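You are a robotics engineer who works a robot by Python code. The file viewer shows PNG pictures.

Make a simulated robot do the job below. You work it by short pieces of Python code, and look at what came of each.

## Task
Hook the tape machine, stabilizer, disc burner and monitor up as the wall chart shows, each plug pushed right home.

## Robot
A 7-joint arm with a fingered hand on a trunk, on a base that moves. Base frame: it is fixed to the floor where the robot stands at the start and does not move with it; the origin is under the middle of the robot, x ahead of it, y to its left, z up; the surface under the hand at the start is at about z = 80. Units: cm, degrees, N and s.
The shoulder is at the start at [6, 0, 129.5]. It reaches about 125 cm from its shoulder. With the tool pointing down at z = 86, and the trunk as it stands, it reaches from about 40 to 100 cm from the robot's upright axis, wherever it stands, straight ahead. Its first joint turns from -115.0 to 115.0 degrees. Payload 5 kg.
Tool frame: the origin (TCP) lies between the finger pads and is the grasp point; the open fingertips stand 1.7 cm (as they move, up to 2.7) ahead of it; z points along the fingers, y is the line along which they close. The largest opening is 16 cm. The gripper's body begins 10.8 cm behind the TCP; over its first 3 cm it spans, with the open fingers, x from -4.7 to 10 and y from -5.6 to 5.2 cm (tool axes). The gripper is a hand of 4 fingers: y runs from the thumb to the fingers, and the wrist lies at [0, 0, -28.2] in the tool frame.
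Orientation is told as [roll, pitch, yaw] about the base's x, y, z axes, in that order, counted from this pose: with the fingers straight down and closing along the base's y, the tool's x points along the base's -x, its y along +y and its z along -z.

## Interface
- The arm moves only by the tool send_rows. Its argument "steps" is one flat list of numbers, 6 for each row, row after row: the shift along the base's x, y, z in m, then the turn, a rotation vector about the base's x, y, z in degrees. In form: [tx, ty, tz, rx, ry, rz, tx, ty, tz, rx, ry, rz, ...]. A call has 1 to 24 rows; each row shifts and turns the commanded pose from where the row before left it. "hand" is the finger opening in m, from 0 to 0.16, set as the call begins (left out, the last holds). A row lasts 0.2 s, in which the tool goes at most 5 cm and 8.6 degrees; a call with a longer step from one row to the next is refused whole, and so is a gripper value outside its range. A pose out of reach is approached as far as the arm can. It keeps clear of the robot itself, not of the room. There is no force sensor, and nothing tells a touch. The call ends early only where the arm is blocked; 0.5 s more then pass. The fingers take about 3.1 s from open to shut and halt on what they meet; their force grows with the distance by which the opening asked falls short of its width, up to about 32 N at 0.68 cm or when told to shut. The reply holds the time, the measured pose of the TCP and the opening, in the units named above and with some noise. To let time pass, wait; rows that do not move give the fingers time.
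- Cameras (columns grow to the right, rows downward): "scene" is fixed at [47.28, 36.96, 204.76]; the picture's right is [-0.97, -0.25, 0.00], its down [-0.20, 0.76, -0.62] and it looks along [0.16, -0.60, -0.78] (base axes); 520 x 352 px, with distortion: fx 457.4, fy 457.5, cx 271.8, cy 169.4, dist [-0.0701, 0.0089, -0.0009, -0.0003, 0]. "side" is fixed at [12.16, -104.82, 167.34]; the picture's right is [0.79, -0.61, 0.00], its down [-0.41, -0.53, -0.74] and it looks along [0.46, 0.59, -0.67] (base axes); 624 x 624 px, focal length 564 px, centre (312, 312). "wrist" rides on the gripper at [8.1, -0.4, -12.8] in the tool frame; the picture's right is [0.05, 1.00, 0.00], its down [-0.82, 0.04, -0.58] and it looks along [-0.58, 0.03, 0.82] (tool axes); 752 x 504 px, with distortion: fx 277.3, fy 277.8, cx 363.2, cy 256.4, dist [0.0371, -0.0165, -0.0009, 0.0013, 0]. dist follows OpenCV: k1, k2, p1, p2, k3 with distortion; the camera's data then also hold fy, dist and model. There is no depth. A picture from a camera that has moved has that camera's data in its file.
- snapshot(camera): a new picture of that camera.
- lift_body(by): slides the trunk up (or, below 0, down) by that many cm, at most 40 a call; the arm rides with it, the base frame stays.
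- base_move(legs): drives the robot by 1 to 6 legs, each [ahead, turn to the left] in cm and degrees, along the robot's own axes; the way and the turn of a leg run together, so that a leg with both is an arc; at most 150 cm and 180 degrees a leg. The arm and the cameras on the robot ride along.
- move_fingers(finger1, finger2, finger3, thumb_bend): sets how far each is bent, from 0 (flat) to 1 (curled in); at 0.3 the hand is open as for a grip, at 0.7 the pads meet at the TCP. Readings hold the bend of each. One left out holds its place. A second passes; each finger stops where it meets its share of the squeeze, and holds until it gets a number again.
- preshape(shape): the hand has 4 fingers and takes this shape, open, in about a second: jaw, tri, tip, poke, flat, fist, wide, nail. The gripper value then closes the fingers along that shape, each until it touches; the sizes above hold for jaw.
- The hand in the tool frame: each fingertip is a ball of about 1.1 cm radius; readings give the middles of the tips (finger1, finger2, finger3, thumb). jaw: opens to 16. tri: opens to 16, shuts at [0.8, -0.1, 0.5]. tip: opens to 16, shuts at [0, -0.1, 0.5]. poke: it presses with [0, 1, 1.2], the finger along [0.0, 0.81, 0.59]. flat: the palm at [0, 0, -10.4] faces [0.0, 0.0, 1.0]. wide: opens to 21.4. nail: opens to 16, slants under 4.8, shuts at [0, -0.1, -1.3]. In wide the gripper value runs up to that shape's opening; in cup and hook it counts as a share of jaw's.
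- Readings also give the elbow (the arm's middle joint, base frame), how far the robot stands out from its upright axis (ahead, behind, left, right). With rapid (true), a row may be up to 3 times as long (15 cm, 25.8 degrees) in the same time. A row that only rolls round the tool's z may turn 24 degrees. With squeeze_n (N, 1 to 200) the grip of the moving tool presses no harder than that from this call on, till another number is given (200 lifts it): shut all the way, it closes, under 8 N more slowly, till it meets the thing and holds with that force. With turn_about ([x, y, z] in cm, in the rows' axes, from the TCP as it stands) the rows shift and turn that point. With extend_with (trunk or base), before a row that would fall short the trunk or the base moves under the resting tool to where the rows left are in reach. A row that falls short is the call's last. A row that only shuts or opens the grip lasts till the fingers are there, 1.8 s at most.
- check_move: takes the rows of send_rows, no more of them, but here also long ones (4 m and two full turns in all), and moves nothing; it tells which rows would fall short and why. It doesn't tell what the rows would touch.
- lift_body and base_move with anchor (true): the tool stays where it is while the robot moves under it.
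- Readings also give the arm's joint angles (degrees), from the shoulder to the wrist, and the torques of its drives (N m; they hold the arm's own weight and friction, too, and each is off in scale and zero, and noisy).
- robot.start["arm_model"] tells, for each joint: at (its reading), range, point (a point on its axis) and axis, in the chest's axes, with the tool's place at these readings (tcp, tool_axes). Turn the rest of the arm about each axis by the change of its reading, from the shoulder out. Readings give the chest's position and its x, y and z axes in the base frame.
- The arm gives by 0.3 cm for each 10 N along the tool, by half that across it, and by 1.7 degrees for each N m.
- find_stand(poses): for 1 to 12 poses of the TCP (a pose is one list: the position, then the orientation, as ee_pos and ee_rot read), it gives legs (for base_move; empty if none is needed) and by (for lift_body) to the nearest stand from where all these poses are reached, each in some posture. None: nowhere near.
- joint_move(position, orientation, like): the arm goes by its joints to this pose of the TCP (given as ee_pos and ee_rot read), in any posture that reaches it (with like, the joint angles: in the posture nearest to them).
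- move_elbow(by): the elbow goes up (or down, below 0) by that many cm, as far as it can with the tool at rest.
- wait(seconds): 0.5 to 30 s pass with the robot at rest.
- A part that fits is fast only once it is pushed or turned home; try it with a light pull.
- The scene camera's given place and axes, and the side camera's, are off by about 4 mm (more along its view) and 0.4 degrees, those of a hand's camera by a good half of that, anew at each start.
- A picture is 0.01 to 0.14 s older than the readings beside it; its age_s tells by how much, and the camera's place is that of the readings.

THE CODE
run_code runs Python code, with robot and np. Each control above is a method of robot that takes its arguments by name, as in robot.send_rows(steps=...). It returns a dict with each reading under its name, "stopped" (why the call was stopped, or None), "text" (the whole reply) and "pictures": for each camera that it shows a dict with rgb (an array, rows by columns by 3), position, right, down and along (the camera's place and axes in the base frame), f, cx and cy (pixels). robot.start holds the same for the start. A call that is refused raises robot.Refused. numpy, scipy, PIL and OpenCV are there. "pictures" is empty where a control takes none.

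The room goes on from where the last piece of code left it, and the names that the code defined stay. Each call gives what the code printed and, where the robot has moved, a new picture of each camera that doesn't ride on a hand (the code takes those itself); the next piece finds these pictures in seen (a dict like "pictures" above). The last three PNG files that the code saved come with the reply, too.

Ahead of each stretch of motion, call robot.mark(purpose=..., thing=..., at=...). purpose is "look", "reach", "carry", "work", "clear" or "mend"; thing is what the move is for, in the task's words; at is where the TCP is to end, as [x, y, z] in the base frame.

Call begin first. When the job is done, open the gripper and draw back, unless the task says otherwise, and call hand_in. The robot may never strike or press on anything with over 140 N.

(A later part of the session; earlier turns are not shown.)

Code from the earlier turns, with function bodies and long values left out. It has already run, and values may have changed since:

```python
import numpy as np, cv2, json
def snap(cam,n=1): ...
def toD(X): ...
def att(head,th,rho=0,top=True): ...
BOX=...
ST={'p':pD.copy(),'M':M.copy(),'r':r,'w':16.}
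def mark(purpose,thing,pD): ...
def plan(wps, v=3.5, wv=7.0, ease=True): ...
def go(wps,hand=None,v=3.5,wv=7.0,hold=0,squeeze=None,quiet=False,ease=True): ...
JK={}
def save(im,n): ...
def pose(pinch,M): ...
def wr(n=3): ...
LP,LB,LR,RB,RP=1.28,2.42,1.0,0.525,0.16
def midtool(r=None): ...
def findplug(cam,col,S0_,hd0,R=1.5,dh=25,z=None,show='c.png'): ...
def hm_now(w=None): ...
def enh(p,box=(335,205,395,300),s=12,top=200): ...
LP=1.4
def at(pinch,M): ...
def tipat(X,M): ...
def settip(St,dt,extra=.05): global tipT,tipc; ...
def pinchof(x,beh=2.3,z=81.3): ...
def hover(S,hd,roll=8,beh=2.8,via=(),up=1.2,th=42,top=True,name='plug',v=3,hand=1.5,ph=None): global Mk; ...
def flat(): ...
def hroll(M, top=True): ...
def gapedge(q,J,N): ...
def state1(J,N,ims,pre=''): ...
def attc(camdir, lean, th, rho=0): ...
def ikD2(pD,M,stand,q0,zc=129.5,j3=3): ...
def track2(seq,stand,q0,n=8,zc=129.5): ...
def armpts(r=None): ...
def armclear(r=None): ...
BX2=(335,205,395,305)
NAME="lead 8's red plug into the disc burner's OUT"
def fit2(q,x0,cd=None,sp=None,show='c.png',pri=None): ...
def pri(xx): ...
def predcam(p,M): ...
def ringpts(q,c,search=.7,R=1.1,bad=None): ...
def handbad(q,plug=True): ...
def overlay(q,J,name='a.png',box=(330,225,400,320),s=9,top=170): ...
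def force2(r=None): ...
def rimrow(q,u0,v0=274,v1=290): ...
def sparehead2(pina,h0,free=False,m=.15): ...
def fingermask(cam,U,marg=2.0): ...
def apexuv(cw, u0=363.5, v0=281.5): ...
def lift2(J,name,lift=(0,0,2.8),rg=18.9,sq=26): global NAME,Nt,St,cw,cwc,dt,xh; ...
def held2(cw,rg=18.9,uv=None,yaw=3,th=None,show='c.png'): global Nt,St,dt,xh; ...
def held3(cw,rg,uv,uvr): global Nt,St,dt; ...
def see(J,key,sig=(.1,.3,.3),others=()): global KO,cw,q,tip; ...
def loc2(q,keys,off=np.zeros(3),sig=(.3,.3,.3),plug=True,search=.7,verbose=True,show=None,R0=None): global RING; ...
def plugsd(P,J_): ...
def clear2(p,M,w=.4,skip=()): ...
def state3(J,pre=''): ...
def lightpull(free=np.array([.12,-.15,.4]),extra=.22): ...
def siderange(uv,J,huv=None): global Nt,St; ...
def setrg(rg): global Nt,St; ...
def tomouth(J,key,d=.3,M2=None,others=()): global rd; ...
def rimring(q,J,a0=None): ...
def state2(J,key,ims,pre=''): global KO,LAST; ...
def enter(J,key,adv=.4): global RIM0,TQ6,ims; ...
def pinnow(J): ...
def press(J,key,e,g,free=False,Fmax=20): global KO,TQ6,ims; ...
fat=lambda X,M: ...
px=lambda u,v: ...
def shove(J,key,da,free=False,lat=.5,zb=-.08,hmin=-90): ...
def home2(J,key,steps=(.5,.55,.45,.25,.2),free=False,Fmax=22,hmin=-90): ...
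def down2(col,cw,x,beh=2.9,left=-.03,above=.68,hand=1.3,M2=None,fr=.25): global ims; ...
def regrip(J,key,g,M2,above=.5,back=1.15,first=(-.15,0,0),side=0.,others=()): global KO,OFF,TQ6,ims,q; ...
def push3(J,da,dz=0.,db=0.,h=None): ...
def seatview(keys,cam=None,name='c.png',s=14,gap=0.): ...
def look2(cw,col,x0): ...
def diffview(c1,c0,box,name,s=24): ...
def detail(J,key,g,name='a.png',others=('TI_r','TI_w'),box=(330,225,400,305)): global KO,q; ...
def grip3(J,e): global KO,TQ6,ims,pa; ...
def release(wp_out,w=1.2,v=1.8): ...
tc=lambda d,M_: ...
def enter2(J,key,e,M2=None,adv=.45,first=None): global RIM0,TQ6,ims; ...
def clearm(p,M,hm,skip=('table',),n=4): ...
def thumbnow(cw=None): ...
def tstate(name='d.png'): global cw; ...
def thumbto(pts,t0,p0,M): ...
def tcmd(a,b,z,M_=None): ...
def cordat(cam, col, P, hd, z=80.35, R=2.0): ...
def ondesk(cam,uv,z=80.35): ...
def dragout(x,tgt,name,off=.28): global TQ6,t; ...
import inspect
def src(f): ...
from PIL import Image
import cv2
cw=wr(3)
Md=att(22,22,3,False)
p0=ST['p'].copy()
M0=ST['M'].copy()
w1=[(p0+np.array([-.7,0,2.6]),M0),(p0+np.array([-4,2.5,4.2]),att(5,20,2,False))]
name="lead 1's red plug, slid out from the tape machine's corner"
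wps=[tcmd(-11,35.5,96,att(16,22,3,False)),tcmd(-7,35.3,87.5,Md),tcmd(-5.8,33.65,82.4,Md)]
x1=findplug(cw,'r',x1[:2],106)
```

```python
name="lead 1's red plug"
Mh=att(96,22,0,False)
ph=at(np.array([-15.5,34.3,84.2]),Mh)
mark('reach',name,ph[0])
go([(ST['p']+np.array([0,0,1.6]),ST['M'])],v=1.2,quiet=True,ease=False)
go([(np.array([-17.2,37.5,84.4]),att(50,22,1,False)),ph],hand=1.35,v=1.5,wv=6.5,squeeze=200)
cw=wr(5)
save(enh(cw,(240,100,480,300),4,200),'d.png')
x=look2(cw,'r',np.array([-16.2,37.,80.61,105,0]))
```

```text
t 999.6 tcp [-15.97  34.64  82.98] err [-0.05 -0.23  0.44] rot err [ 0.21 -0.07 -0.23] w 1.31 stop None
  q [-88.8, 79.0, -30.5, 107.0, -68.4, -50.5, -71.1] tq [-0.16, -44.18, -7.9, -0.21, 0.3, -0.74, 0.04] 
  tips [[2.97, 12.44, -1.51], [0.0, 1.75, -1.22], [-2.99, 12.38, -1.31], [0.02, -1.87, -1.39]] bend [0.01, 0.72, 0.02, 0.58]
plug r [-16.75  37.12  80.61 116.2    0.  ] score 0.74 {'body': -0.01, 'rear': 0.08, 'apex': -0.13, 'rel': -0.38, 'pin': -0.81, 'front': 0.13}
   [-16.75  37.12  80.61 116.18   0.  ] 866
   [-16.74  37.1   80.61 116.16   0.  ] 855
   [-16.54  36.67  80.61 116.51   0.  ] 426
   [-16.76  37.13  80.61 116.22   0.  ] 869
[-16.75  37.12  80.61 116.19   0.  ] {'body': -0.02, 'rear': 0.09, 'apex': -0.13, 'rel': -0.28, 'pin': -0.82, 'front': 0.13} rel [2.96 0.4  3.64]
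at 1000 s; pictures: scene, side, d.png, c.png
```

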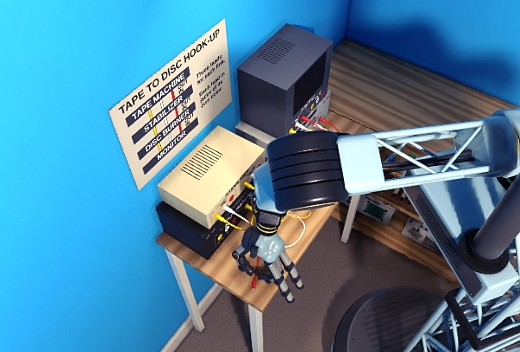

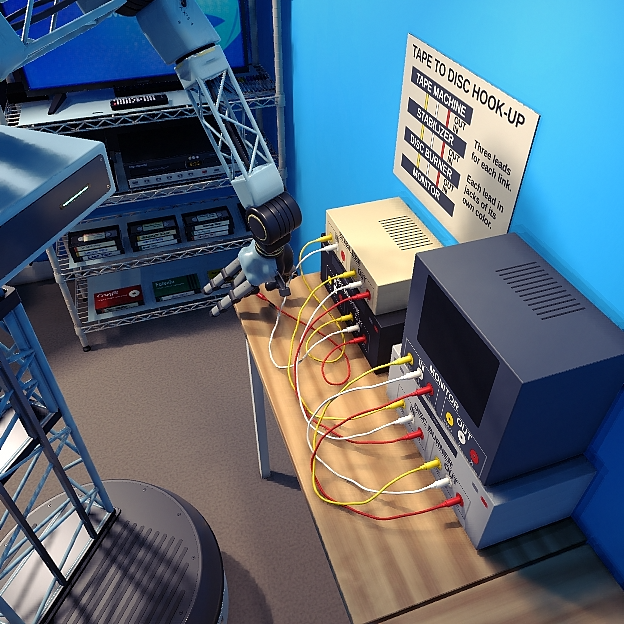

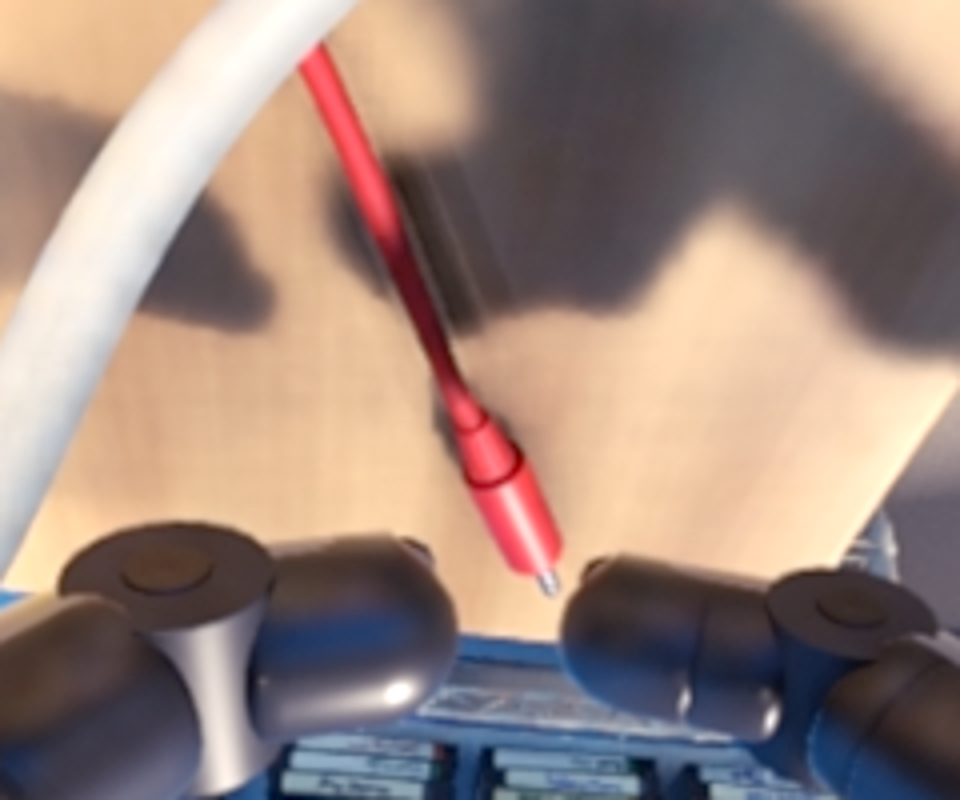

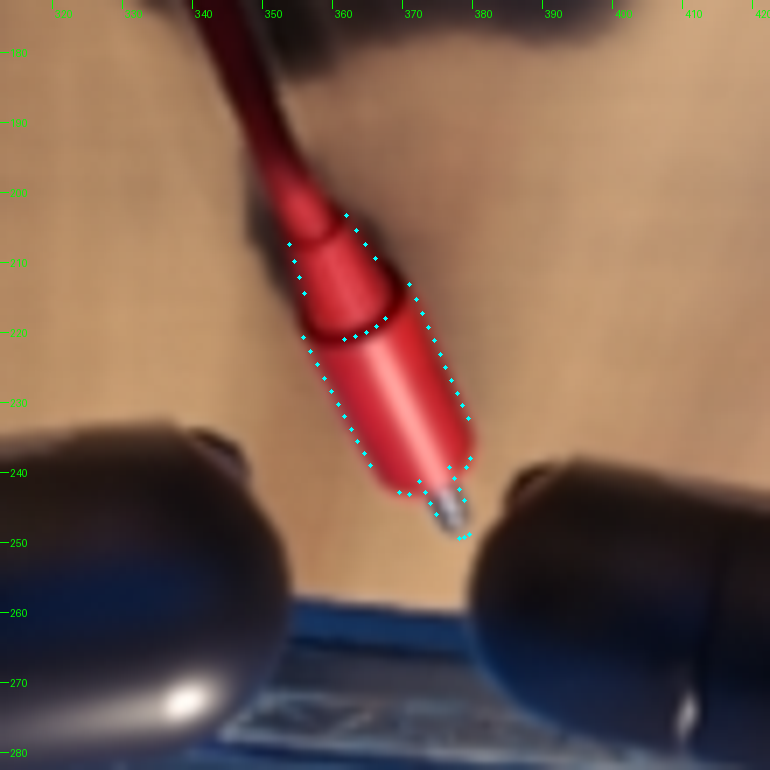

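```python
WC=np.array([(-3.6,27.1,96.6),(-6.1,26.6,96.),(-9.3,26.8,93.5),(-11.6,26.,90.6),(-13.6,24.5,86.7),(-15.5,22.8,83.6),(-17.2,20.7,82.1),(-19,17,81)])
t=np.linspace(0,len(WC)-1,200); WCi=np.c_[[np.interp(t,np.arange(len(WC)),WC[:,i]) for i in range(3)]].T
print('cam now',toD(np.array(cw['position'])))
camT=np.array([8.1,-.4,-12.8])
for hd,th in [(96,22),(105,22),(110,22),(116,22),(116,18),(116,15)]:
    M=att(hd,th,0,False); p,_=pose(pinchof(x,2.86,81.27),M); c=p+M@camT
    d=np.linalg.norm(WCi-c,axis=1); print(hd,th,np.round(c,1),round(d.min(),1),np.round(WCi[d.argmin()]-c,1), clear2(p,M,1.35))
Image.fromarray(cv2.resize(cw['rgb'].astype(np.uint8),None,fx=1.6,fy=1.6,interpolation=cv2.INTER_CUBIC)).save('c.png')
cs=snap('scene'); cd=snap('side')
Image.fromarray(cv2.resize(cs['rgb'][180:320,200:340],None,fx=7,fy=7,interpolation=cv2.INTER_CUBIC)).save('a.png')
Image.fromarray(cv2.resize(cd['rgb'][220:390,200:370],None,fx=6,fy=6,interpolation=cv2.INTER_CUBIC)).save('b.png')
```

```text
cam now [-14.01  22.11  91.99]
96 22 [-14.   22.8  88.9] 2.6 [ 0.9  2.  -1.3] [('thumb/table', -0.15), ('f2/table', -0.15), ('f1/table', 2.87), ('f3/table', 4.7)]
105 22 [-12.2  23.2  88.9] 2.1 [-0.5  2.  -0.5] [('thumb/table', -0.15), ('f2/table', -0.15), ('f1/table', 2.21), ('f3/table', 4.7)]
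110 22 [-11.2  23.5  88.9] 2.2 [-1.3  1.8 -0.1] [('thumb/table', -0.15), ('f2/table', -0.15), ('f1/table', 1.83), ('f3/table', 4.63)]
116 22 [-10.1  24.   88.9] 2.7 [-2.1  1.5  0.5] [('thumb/table', -0.15), ('f2/table', -0.15), ('f1/table', 1.27), ('f3/table', 4.43)]
116 18 [-10.3  24.5  89.8] 2.0 [-1.5  1.3  0.3] [('thumb/table', -0.15), ('f2/table', -0.15), ('f1/table', 1.41), ('f3/table', 4.38)]
116 15 [-10.5  24.9  90.3] 1.5 [-1.   1.1  0.4] [('thumb/table', -0.14), ('f2/table', -0.14), ('f1/table', 1.53), ('f3/table', 4.34)]
at 1000 s; pictures: c.png, a.png, b.png
```

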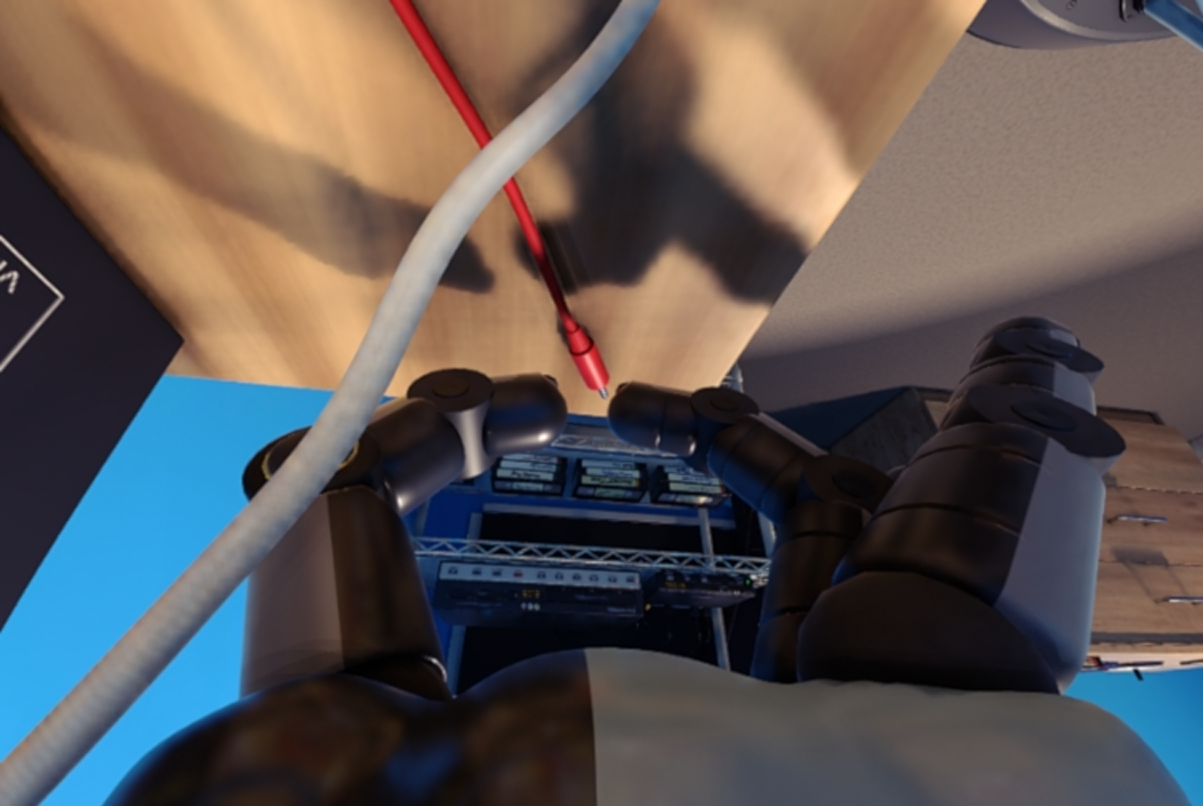

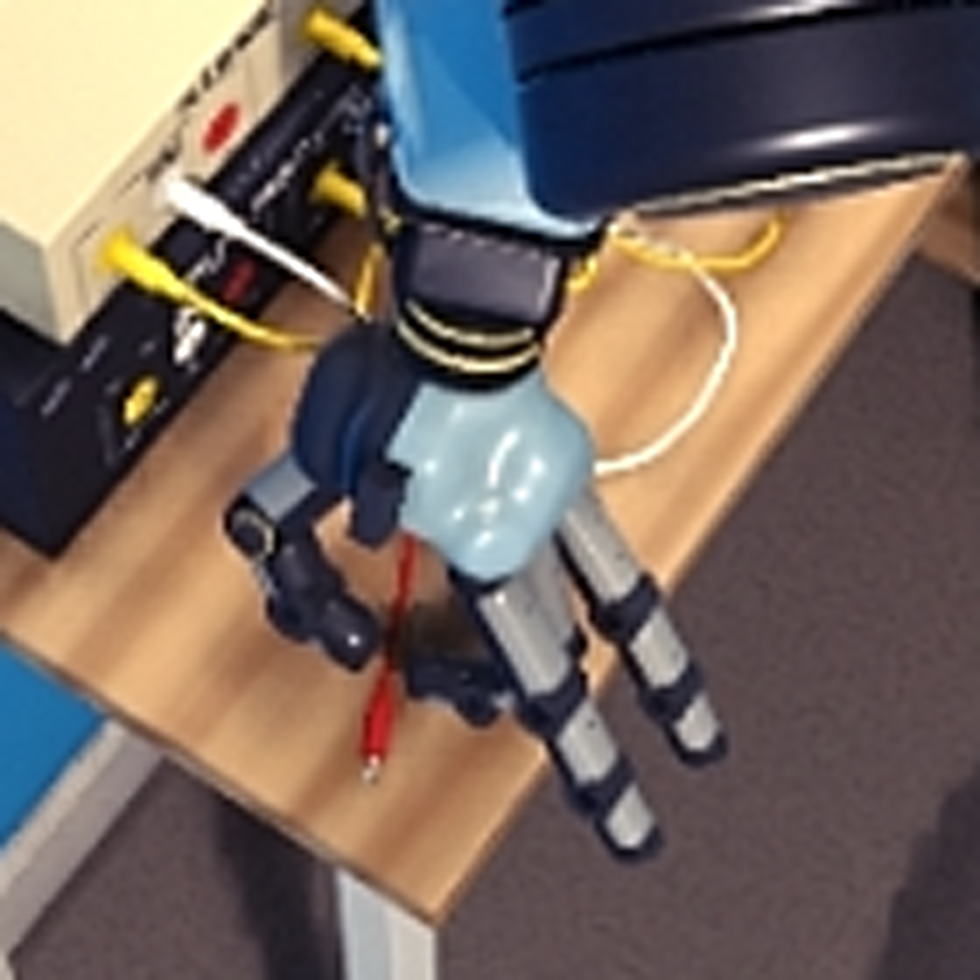

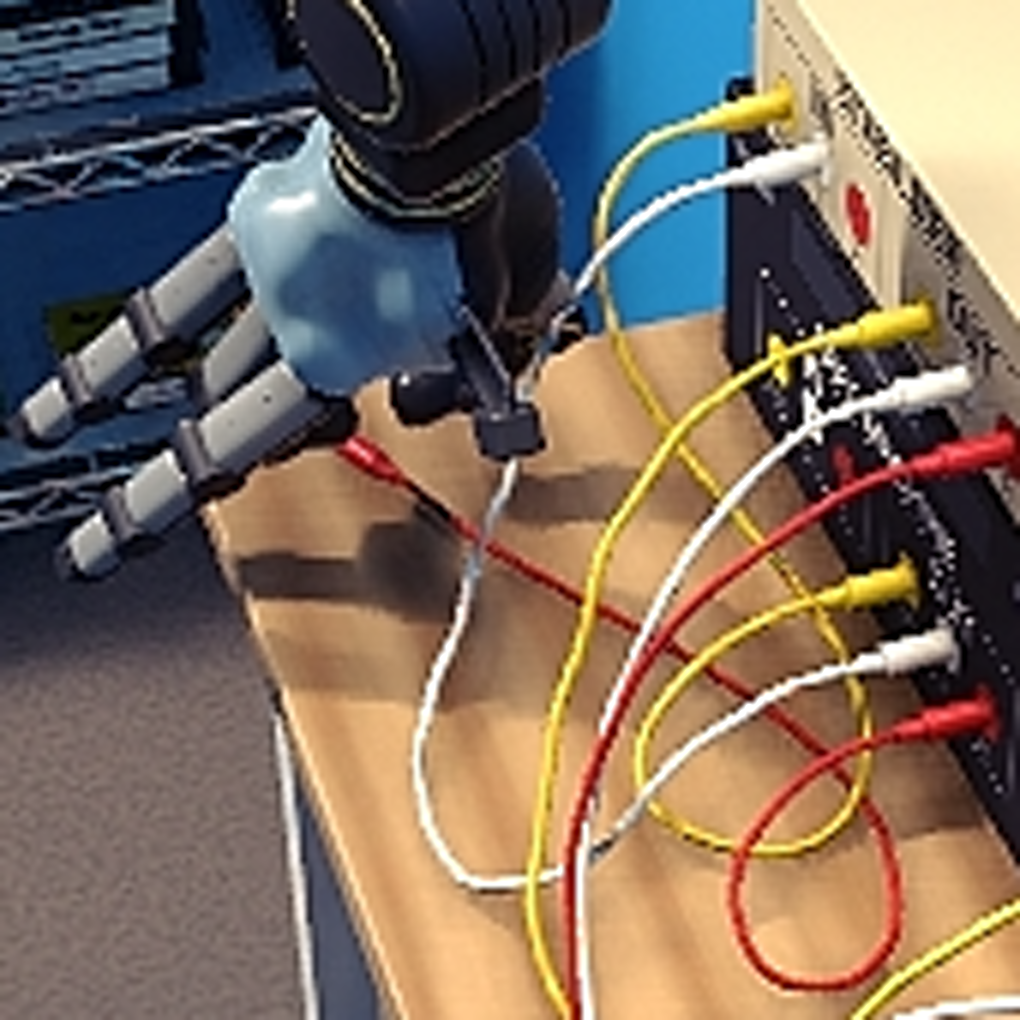

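```python
mark('reach',name,pose(pinchof(x,2.86,81.27),att(116,22,0,False))[0])
r=down2('r',cw,x,beh=2.86,above=.66,hand=1.35,M2=att(116,22,0,False),fr=.55)
print(r if not isinstance(r,tuple) else [type(k) for k in r])
```

```text
err [-0.03 -0.18  0.59] rot [ 0.09  0.04 -0.29] tq [-44.02   0.42   0.05  -0.34] z f/t 81.28 81.43 tips [ 0.    1.75 -1.22] [ 0.02 -1.87 -1.39] w 1.31
[-16.72  36.86  80.61 116.01   0.  ] {'body': 0.04, 'rear': -0.03, 'apex': -0.56, 'rel': 0.11, 'pin': -1.11, 'front': 0.24} rel [2.77 0.04 0.78] rim px [364.24 258.82]
[<class 'dict'>, <class 'numpy.ndarray'>, <class 'numpy.bool'>]
at 1002 s; pictures: scene, side, c.png, d.png
```

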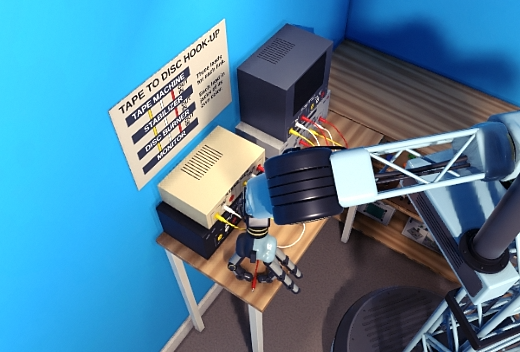

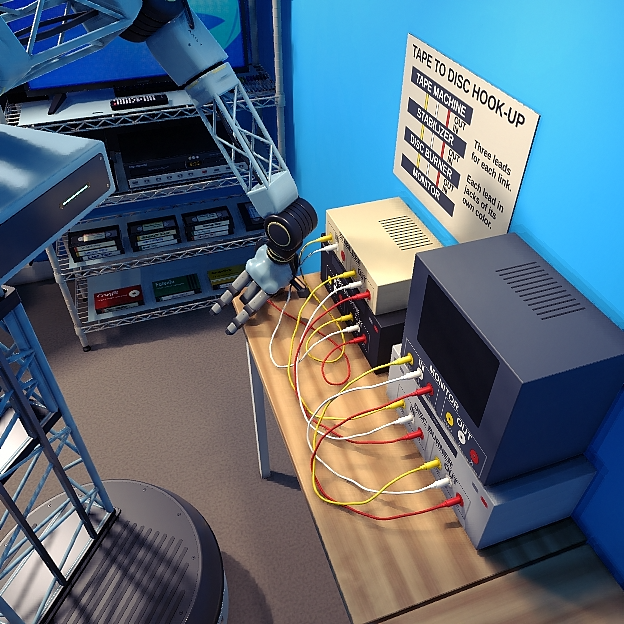

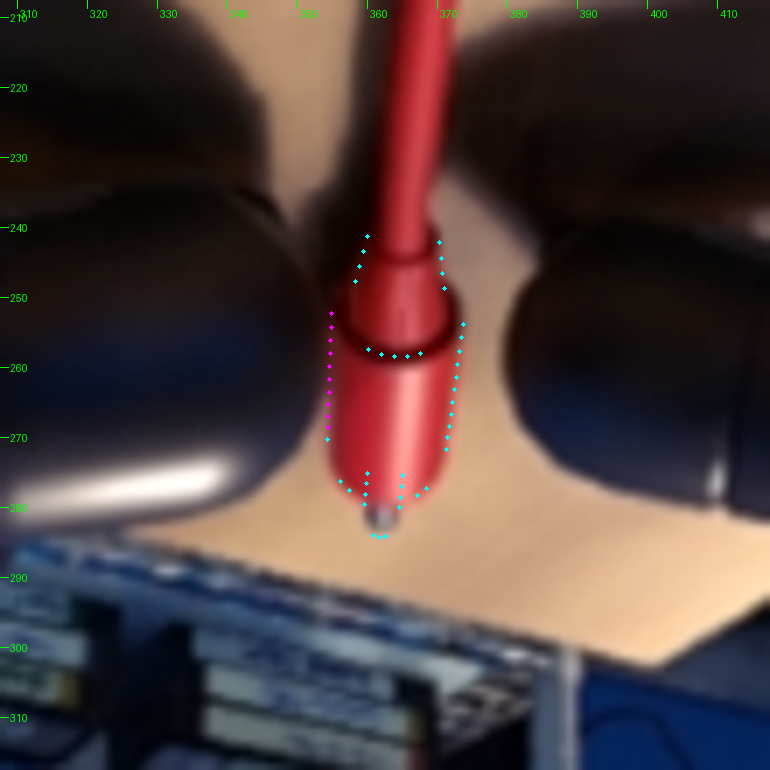

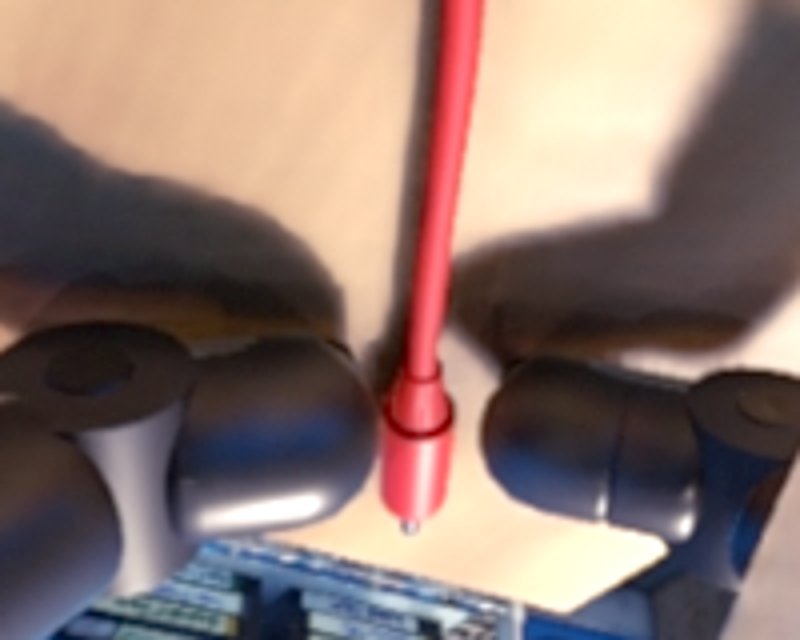

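```python
J=JK['SI_r']
name="lead 1's red plug into the stabilizer's IN jack"
lift2(J,name,(-.8,-1.2,2.8),18.95)
```

```text
err [ 0.04 -0.34  0.52] rot [-0.04  0.08 -0.45] tq [-45.37  -0.86   0.28  -0.56] z f/t 81.15 81.35 tips [-0.05  1.1  -1.13] [ 0.07 -1.56 -1.4 ] w 0.42
bend [0.03, 0.74, 0.02, 0.86]
err [-0.01 -0.24  0.4 ] rot [ 0.01  0.21 -0.32] tq [-44.67  -0.65   0.16  -0.85] z f/t 83.77 83.98 tips [-0.05  1.1  -1.07] [ 0.02 -1.48 -1.33] w 12.55
pin centre [370.3 284.5] contrast 10
held [-18.02  35.99  83.41 118.25  -0.43] sd [0.02 0.02 0.02 0.46 0.75] {'body': 0.51, 'apex': -0.58, 'rel': -0.08, 'pin': -0.13, 'front': 0.06} 
 St [-2.64  0.45  0.64] dt [-0.92  0.05  0.38] behind 3.15 above 0.69 theq 22.5 yaw 2.6
tip range 18.95 [[370.29 285.54]]
at 1007 s; pictures: scene, side, d.png, c.png
```

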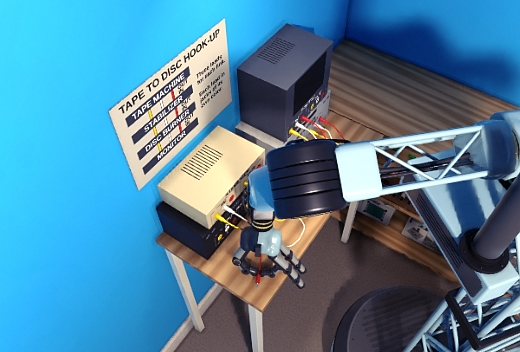

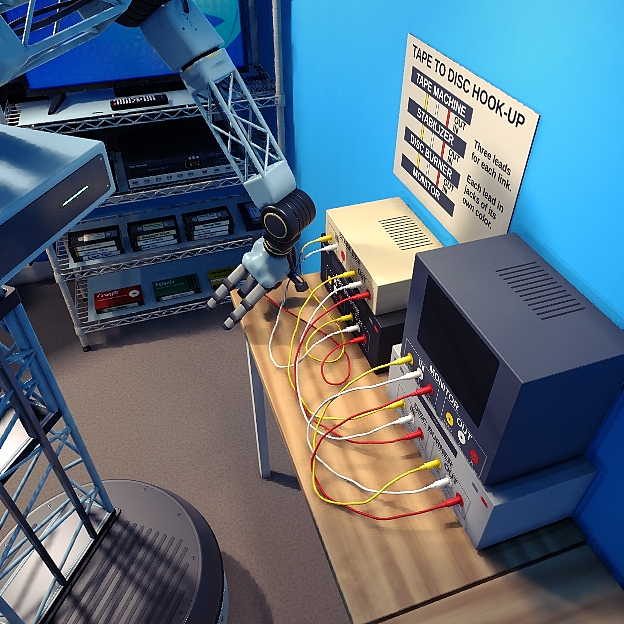

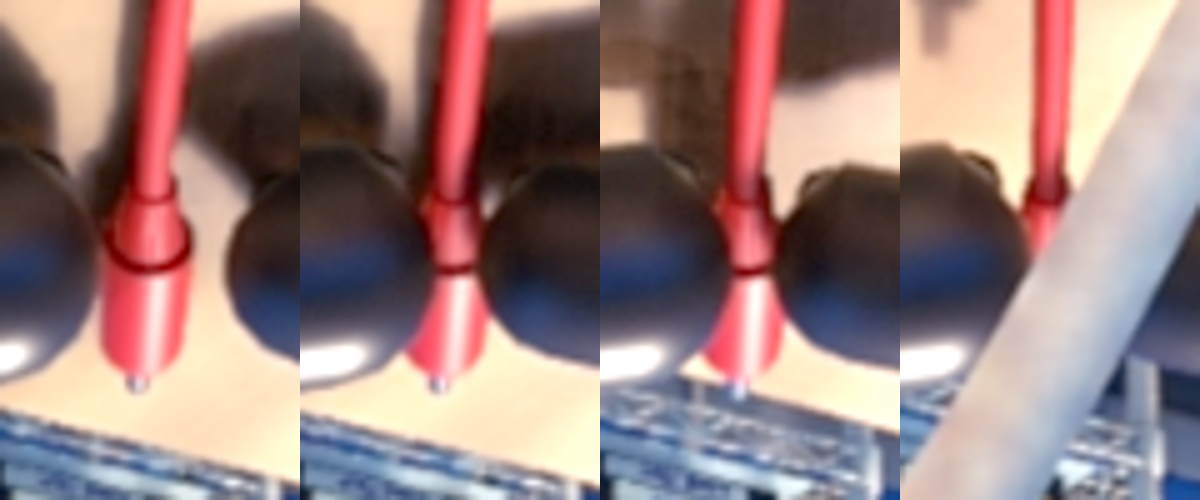

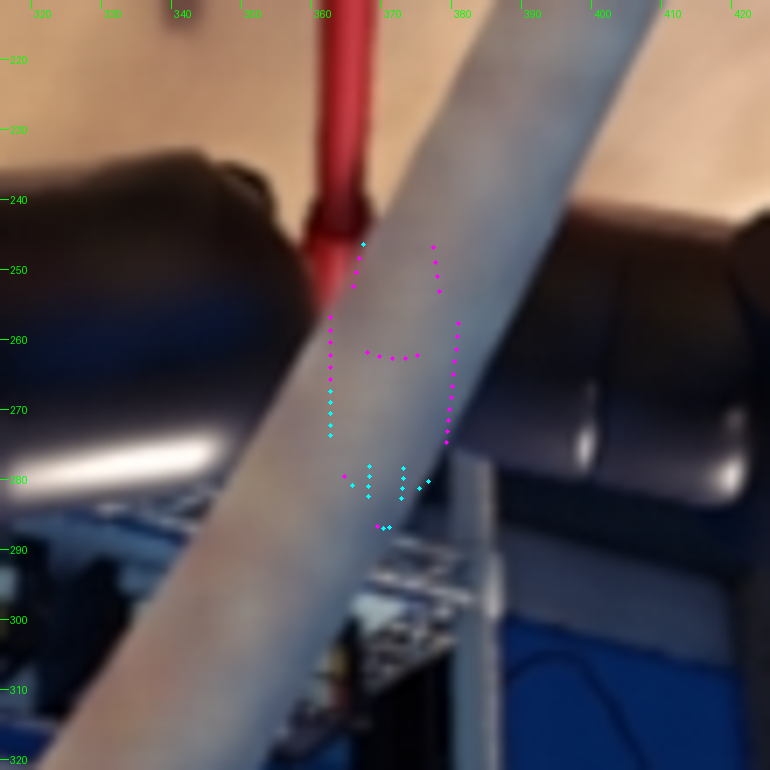

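```python
print(BX2)
held3(cw,18.9,(362.2,282.6),(365.,242.))
OFF=np.array([-.25,-.22,.45])
Mi=att(2,21,6,False)
wps=[at(np.array([-18,31,88.5]),att(90,22,1,False)),at(np.array([-17.3,27,94]),att(55,22,3,False)),at(np.array([-12.5,23.7,98]),att(14,21.5,5,False)),tipat(J+np.array([-3,0,.05]),Mi)]
hmN=hm_now(.4)
P_,R_=plan(wps,v=1.6,wv=5)
for i in range(0,len(P_),2):
    p=np.array(P_[i])+OFF; M=R_[i]
    M=M if isinstance(M,np.ndarray) else M.as_matrix()
    dd={k:(np.linalg.norm((p+v[:,:3]@M.T)[:,None]-WCi[None],axis=2)-v[:,3:4]).min() for k,v in hmN.items()}
    k=min(dd,key=dd.get)
    print(i,np.round(p,1),np.round(hroll(M,False)),k,round(dd[k],1),clear2(p,M)[:2])
for h in [0,2,4]:
    p,M=tipat(J+np.array([1.3,0,0]),att(h,19.5,6,False)); print(h,clear2(p+OFF,M,skip=('SI_r',)))
```

```text
(335, 205, 395, 305)
tip range 18.90 [[362.12 283.69]]
behind 3.05 above 0.81 side 0.09 theq 22.1 yaw 0.7
0 [-16.8  33.7  82.8] [116.  22.   0.] palm 0.2 [('thumb/table', 2.55), ('f2/table', 2.55)]
2 [-17.4  33.1  84.1] [109.  22.   0.] palm 0.7 [('thumb/table', 3.83), ('f2/table', 3.84)]
4 [-18.   32.3  85.8] [99. 22.  1.] thumb 2.8 [('thumb/table', 5.5), ('f2/table', 5.52)]
6 [-18.2  31.4  87.4] [90. 22.  1.] thumb 1.9 [('thumb/table', 7.11), ('f2/table', 7.14)]
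8 [-18.1  30.4  89. ] [80. 22.  2.] thumb 1.4 [('thumb/SI_w', 7.48), ('thumb/SI_y', 8.12)]
10 [-17.8  29.3  90.6] [71. 22.  2.] thumb 2.4 [('thumb/SI_w', 7.71), ('thumb/SI_y', 9.03)]
12 [-17.5  28.1  92.1] [61. 22.  3.] thumb 3.2 [('thumb/SI_w', 8.56), ('thumb/SO_y', 9.49)]
14 [-17.   27.2  93.3] [52. 22.  3.] thumb 4.3 [('thumb/SO_y', 9.17), ('thumb/SI_w', 9.74)]
16 [-16.3  26.2  94.5] [42. 22.  4.] thumb 5.4 [('thumb/SO_y', 9.1), ('thumb/SI_w', 10.12)]
18 [-15.1  25.4  95.7] [32. 22.  4.] thumb 5.6 [('thumb/SO_y', 9.09), ('thumb/SI_w', 10.11)]
20 [-13.7  24.6  96.6] [23. 22.  5.] f2 5.5 [('thumb/SO_y', 8.66), ('thumb/SI_w', 9.52)]
22 [-12.   24.   96.9] [13. 21.  5.] f2 4.7 [('thumb/SO_y', 7.52), ('f2/SI_w', 8.18)]
24 [-9.1 23.6 96.7] [ 6. 21.  6.] f2 3.2 [('thumb/SO_y', 5.19), ('f2/SI_w', 5.4)]
26 [-7.3 23.5 96.5] [ 2. 21.  6.] f2 1.9 [('f2/SI_w', 3.55), ('thumb/SO_y', 3.68)]
0 [('f3/stab', -0.45), ('f2/SI_w', 0.65), ('thumb/SO_y', 1.45), ('thumb/stab', 1.92)]
2 [('f3/stab', -0.1), ('f2/SI_w', 0.72), ('thumb/SO_y', 1.27), ('thumb/stab', 1.86)]
4 [('f3/stab', 0.27), ('f2/SI_w', 0.8), ('thumb/SO_y', 1.1), ('thumb/stab', 1.79)]
at 1007 s; pictures: none, as the robot has not moved
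```

```python
print(LP,LB,LR,RB)
for th in [19.5,22,24]:
  for ro in [0,6,12,18,24]:
    out=[]
    for h in [0,2,4]:
        p,M=tipat(J+np.array([LP,0,0]),att(h,th,ro,False)); c=dict(clear2(p+OFF,M,skip=('SI_r',)))
        out.append((h,[(k,v) for k,v in c.items()][:2]))
    print(th,ro,out)
print(hmN['f3'])
print(BOX)
```

```text
1.4 2.42 1.0 0.525
19.5 0 [(0, [('f3/stab', -0.28), ('f2/SI_w', 0.27)]), (2, [('f3/stab', -0.04), ('f2/SI_w', 0.34)]), (4, [('f3/stab', 0.28), ('f2/SI_w', 0.38)])]
19.5 6 [(0, [('f3/stab', -0.54), ('f2/SI_w', 0.61)]), (2, [('f3/stab', -0.2), ('f2/SI_w', 0.7)]), (4, [('f3/stab', 0.17), ('f2/SI_w', 0.78)])]
19.5 12 [(0, [('f3/stab', -0.32), ('f2/SI_w', 0.9)]), (2, [('f3/stab', -0.14), ('thumb/SO_y', 0.84)]), (4, [('f3/stab', 0.08), ('thumb/SO_y', 0.67)])]
19.5 18 [(0, [('f3/stab', -0.09), ('thumb/SO_y', 0.49)]), (2, [('f3/stab', 0.01), ('thumb/SO_y', 0.38)]), (4, [('f3/stab', 0.22), ('thumb/SO_y', 0.25)])]
19.5 24 [(0, [('thumb/SO_y', -0.04), ('f3/stab', 0.99)]), (2, [('thumb/SO_y', -0.19), ('f3/stab', 1.04)]), (4, [('thumb/SO_y', -0.3), ('f3/stab', 1.15)])]
22 0 [(0, [('f3/stab', -0.19), ('f2/SI_w', 0.09)]), (2, [('f3/stab', 0.08), ('f2/SI_w', 0.16)]), (4, [('f2/SI_w', 0.19), ('f3/stab', 0.41)])]
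22 6 [(0, [('f3/stab', -0.41), ('f2/SI_w', 0.45)]), (2, [('f3/stab', -0.06), ('f2/SI_w', 0.52)]), (4, [('f3/stab', 0.31), ('f2/SI_w', 0.59)])]
22 12 [(0, [('f3/stab', -0.28), ('f2/SI_w', 0.76)]), (2, [('f3/stab', -0.08), ('thumb/SO_y', 0.74)]), (4, [('f3/stab', 0.16), ('thumb/SO_y', 0.59)])]
22 18 [(0, [('f3/stab', -0.13), ('thumb/SO_y', 0.39)]), (2, [('f3/stab', 0.0), ('thumb/SO_y', 0.24)]), (4, [('thumb/SO_y', 0.13), ('f3/stab', 0.24)])]
22 24 [(0, [('thumb/SO_y', -0.08), ('f3/stab', 0.93)]), (2, [('thumb/SO_y', -0.27), ('f3/stab', 1.0)]), (4, [('thumb/SO_y', -0.42), ('f3/stab', 1.13)])]
24 0 [(0, [('f3/stab', -0.11), ('f2/SI_w', -0.06)]), (2, [('f2/SI_w', -0.0), ('f3/stab', 0.17)]), (4, [('f2/SI_w', 0.03), ('f3/stab', 0.51)])]
24 6 [(0, [('f3/stab', -0.31), ('f2/SI_w', 0.3)]), (2, [('f3/stab', 0.04), ('f2/SI_w', 0.37)]), (4, [('f3/stab', 0.41), ('f2/SI_w', 0.43)])]
24 12 [(0, [('f3/stab', -0.24), ('f2/SI_w', 0.64)]), (2, [('f3/stab', -0.03), ('thumb/SO_y', 0.67)]), (4, [('f3/stab', 0.22), ('thumb/SO_y', 0.51)])]
24 18 [(0, [('f3/stab', -0.16), ('thumb/SO_y', 0.33)]), (2, [('f3/stab', 0.0), ('thumb/SO_y', 0.15)]), (4, [('thumb/SO_y', 0.01), ('f3/stab', 0.26)])]
24 24 [(0, [('thumb/SO_y', -0.08), ('f3/stab', 0.88)]), (2, [('thumb/SO_y', -0.3), ('f3/stab', 0.97)]), (4, [('thumb/SO_y', -0.49), ('f3/stab', 1.11)])]
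[[ -3.02  12.37  -1.34   1.1 ]
 [ -3.02  11.44  -2.47   1.1 ]
 [ -3.02  10.51  -3.6    1.1 ]
 [ -3.01   9.58  -4.73   1.1 ]
 [ -3.01   8.65  -5.86   1.1 ]
 [ -3.01   7.72  -6.98   1.1 ]
 [ -3.01   6.79  -8.11   1.1 ]
 [ -3.     5.86  -9.24   1.1 ]
 [ -3.     4.93 -10.37   1.1 ]
 [ -3.     4.   -11.5    1.1 ]]
{'tape': ([-0.36, 3.7, 80], [24, 37.6, 93.5]), 'stab': ([-0.36, 6.8, 93.5], [22, 34.4, 101.6]), 'burn': ([-0.36, -35.3, 80], [24, -1.5, 93.5]), 'mon': ([-0.36, -32.2, 93.5], [22, -4.5, 116.4]), 'table': ([-22.6, -120, 70], [30, 41, 80.08]), 'wall': ([25, -120, 0], [40, 100, 250]), 'TO_y': ([np.float64(-3.664354259952929), np.float64(16.718881203714172), np.float64(84.2222076410473)], [np.float64(-0.26435425995292916), np.float64(17.61888120371417), np.float64(85.12220764104731)]), 'TO_w': ([np.float64(-3.670443095367917), np.float64(13.118881203714173), np.float64(84.2222076410473)], [np.float64(-0.2704430953679167), np.float64(14.018881203714171), np.float64(85.12220764104731)]), 'TO_r': ([np.float64(-3.6765319307829043), np.float64(9.518881203714173), np.float64(84.2222076410473)], [np.float64(-0.2765319307829042), np.float64(10.418881203714172), np.float64(85.12220764104731)]), 'BI_r': ([np.float64(-3.71947785709018), np.float64(-15.872728877523354), np.float64(84.2222076410473)], [np.float64(-0.3194778570901802), np.float64(-14.972728877523355), np.float64(85.12220764104731)]), 'BI_w': ([np.float64(-3.7133890216751926), np.float64(-12.272728877523353), np.float64(84.2222076410473)], [np.float64(-0.31338902167519267), np.float64(-11.372728877523354), np.float64(85.12220764104731)]), 'BI_y': ([np.float64(-3.707300186260205), np.float64(-8.672728877523353), np.float64(84.2222076410473)], [np.float64(-0.3073001862602051), np.float64(-7.772728877523353), np.float64(85.12220764104731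)]), 'BO_w': ([np.float64(-3.7363912887984787), np.float64(-25.872728877523354), np.float64(84.2222076410473)], [np.float64(-0.3363912887984789), np.float64(-24.972728877523355), np.float64(85.12220764104731)]), 'BO_r': ([np.float64(-3.742480124213466), np.float64(-29.472728877523352), np.float64(84.2222076410473)], [np.float64(-0.3424801242134664), np.float64(-28.572728877523353), np.float64(85.12220764104731)]), 'BO_y': ([np.float64(-3.730302453383491), np.float64(-22.272728877523353), np.float64(84.2222076410473)], [np.float64(-0.33030245338349135), np.float64(-21.372728877523354), np.float64(85.12220764104731)]), 'MI_y': ([np.float64(-3.707300186260205), np.float64(-8.672728877523353), np.float64(96.23089957060425)], [np.float64(-0.3073001862602051), np.float64(-7.772728877523353), np.float64(97.13089957060426)]), 'MI_w': ([np.float64(-3.7133890216751926), np.float64(-12.272728877523353), np.float64(96.23089957060425)], [np.float64(-0.31338902167519267), np.float64(-11.372728877523354), np.float64(97.13089957060426)]), 'MI_r': ([np.float64(-3.71947785709018), np.float64(-15.872728877523354), np.float64(96.23089957060425)], [np.float64(-0.3194778570901802), np.float64(-14.972728877523355), np.float64(97.13089957060426)]), 'SO_y': ([np.float64(-3.664354259952929), np.float64(16.718881203714172), np.float64(96.23089957060425)], [np.float64(-0.26435425995292916), np.float64(17.61888120371417), np.float64(97.13089957060426)]), 'SO_w': ([np.float64(-3.670443095367917), np.float64(13.118881203714173), np.float64(96.23089957060425)], [np.float64(-0.2704430953679167), np.float64(14.018881203714171), np.float64(97.13089957060426)]), 'SO_r': ([np.float64(-3.6765319307829043), np.float64(9.518881203714173), np.float64(96.23089957060425)], [np.float64(-0.2765319307829042), np.float64(10.418881203714172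), np.float64(97.13089957060426)]), 'SI_y': ([np.float64(-3.6413519928296427), np.float64(30.318881203714174), np.float64(96.23089957060425)], [np.float64(-0.24135199282964295), np.float64(31.218881203714172), np.float64(97.13089957060426)]), 'SI_w': ([np.float64(-3.6474408282446302), np.float64(26.718881203714172), np.float64(96.23089957060425)], [np.float64(-0.24744082824463048), np.float64(27.61888120371417), np.float64(97.13089957060426)])}
at 1007 s; pictures: none, as the robot has not moved
```

```python
Mi=att(1.5,21,6,False)
wps[-1]=tipat(J+np.array([-3,0,.05]),Mi)
mark('carry',NAME,wps[-1][0])
go(wps,v=1.6,wv=5)
flat()
KO=np.array([-.3,-.12,-.18])
see(J,'SI_r',sig=(.3,.3,.3),others=('TI_r',))
print(force2())
```

```text
t 1012.6 tcp [-7.17 23.76 96.74] err [-0.15  0.01  0.69] rot err [-0.3  -0.12  0.09] w 12.5 stop None
  q [-78.5, 58.3, -22.2, 121.3, -34.6, -23.2, -23.8] tq [-0.51, -41.82, -5.37, -2.2, 0.53, -0.64, -0.07] 
  tips [[3.06, 12.23, -1.22], [0.06, 1.08, -1.21], [-3.02, 12.37, -1.34], [0.02, -1.48, -1.33]] bend [0.03, 0.74, 0.02, 0.86]
bend [0.03, 0.74, 0.0, 0.86]
rings [('SI_r', 66, 1.099, 146), ('TI_r', 55, 1.08, 111)] off [-0.39 -0.02 -0.14] rms 0.35
to hole [ 3.03  0.04 -0.2 ]
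side px per cm z [ 0.18 -3.86]
[ 2.2 -1.  -5.5]
at 1014 s; pictures: scene, side, a.png, b.png
```

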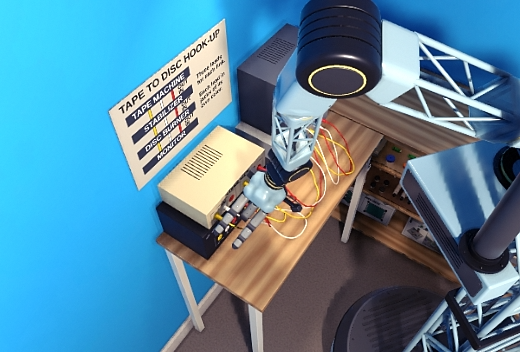

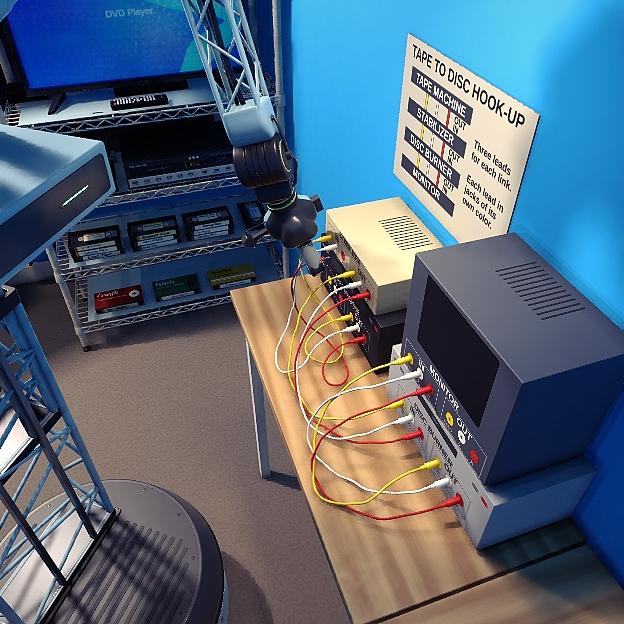

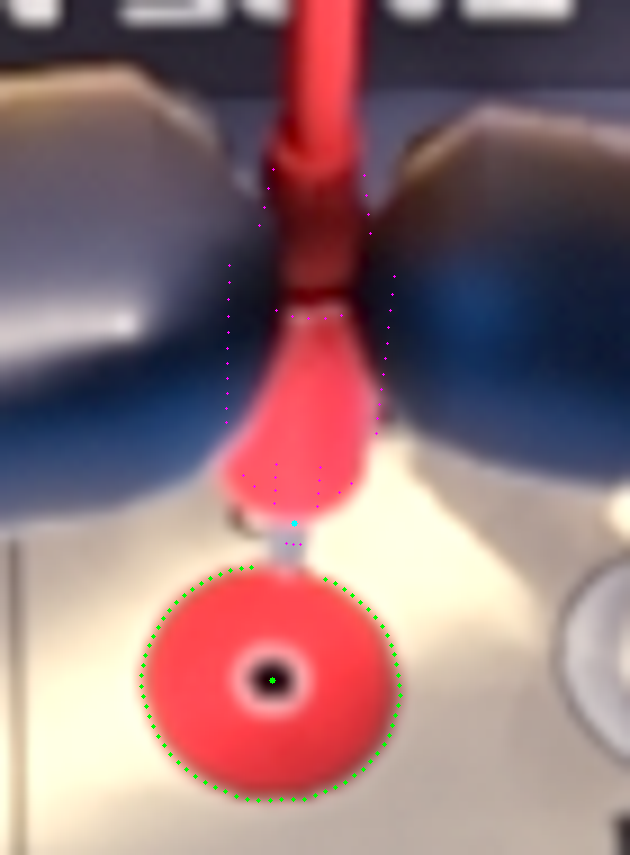

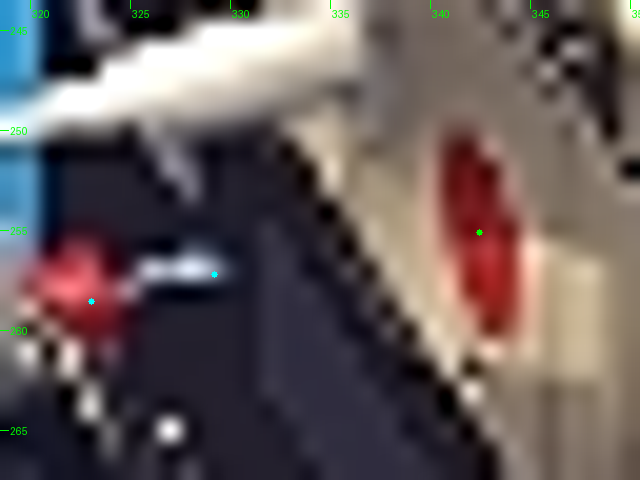

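```python
cw=wr(8)
im=cw['rgb'].astype(float)
box=(350,272,374,296);s=36
c=cv2.resize(im[box[1]:box[3],box[0]:box[2]],None,fx=s,fy=s,interpolation=cv2.INTER_CUBIC)
c=np.clip((c-90)*1.5,0,255).astype(np.uint8).copy()
for u in range(box[0],box[2],2):
    cv2.putText(c,str(u),(int((u-box[0]+.5)*s)-14,12),0,.45,(0,160,0),1); cv2.line(c,(int((u-box[0]+.5)*s),14),(int((u-box[0]+.5)*s),26),(0,160,0),1)
for v in range(box[1],box[3],2):
    cv2.putText(c,str(v),(0,int((v-box[1]+.5)*s)+4),0,.45,(0,160,0),1); cv2.line(c,(32,int((v-box[1]+.5)*s)),(44,int((v-box[1]+.5)*s)),(0,160,0),1)
Image.fromarray(c).save('a.png')
cd=snap('side',8)
im=cd['rgb'].astype(float);box=(316,248,338,266);s=40
c=np.clip(cv2.resize(im[box[1]:box[3],box[0]:box[2]],None,fx=s,fy=s,interpolation=cv2.INTER_CUBIC),0,255).astype(np.uint8).copy()
for u in range(box[0],box[2],2):
    cv2.putText(c,str(u),(int((u-box[0]+.5)*s)-14,12),0,.45,(0,255,0),1); cv2.line(c,(int((u-box[0]+.5)*s),14),(int((u-box[0]+.5)*s),26),(0,255,0),1)
for v in range(box[1],box[3],2):
    cv2.putText(c,str(v),(0,int((v-box[1]+.5)*s)+4),0,.45,(0,255,0),1); cv2.line(c,(32,int((v-box[1]+.5)*s)),(44,int((v-box[1]+.5)*s)),(0,255,0),1)
Image.fromarray(c).save('b.png')
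print(np.round(im[254:260,323:333].mean(2)).astype(int))
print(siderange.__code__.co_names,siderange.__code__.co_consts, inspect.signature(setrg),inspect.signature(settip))
Image.fromarray(cv2.resize(cw['rgb'].astype(np.uint8),None,fx=1.6,fy=1.6,interpolation=cv2.INTER_CUBIC)).save('c.png')
```

```text
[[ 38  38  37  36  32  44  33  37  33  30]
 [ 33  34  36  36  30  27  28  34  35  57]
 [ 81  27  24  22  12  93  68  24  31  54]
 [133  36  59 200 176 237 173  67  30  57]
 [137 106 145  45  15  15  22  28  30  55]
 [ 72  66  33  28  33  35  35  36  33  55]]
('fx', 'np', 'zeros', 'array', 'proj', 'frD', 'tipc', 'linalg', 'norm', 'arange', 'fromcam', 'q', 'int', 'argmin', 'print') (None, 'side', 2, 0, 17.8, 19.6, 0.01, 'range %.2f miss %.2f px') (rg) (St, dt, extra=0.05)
at 1014 s; pictures: a.png, b.png, c.png
```

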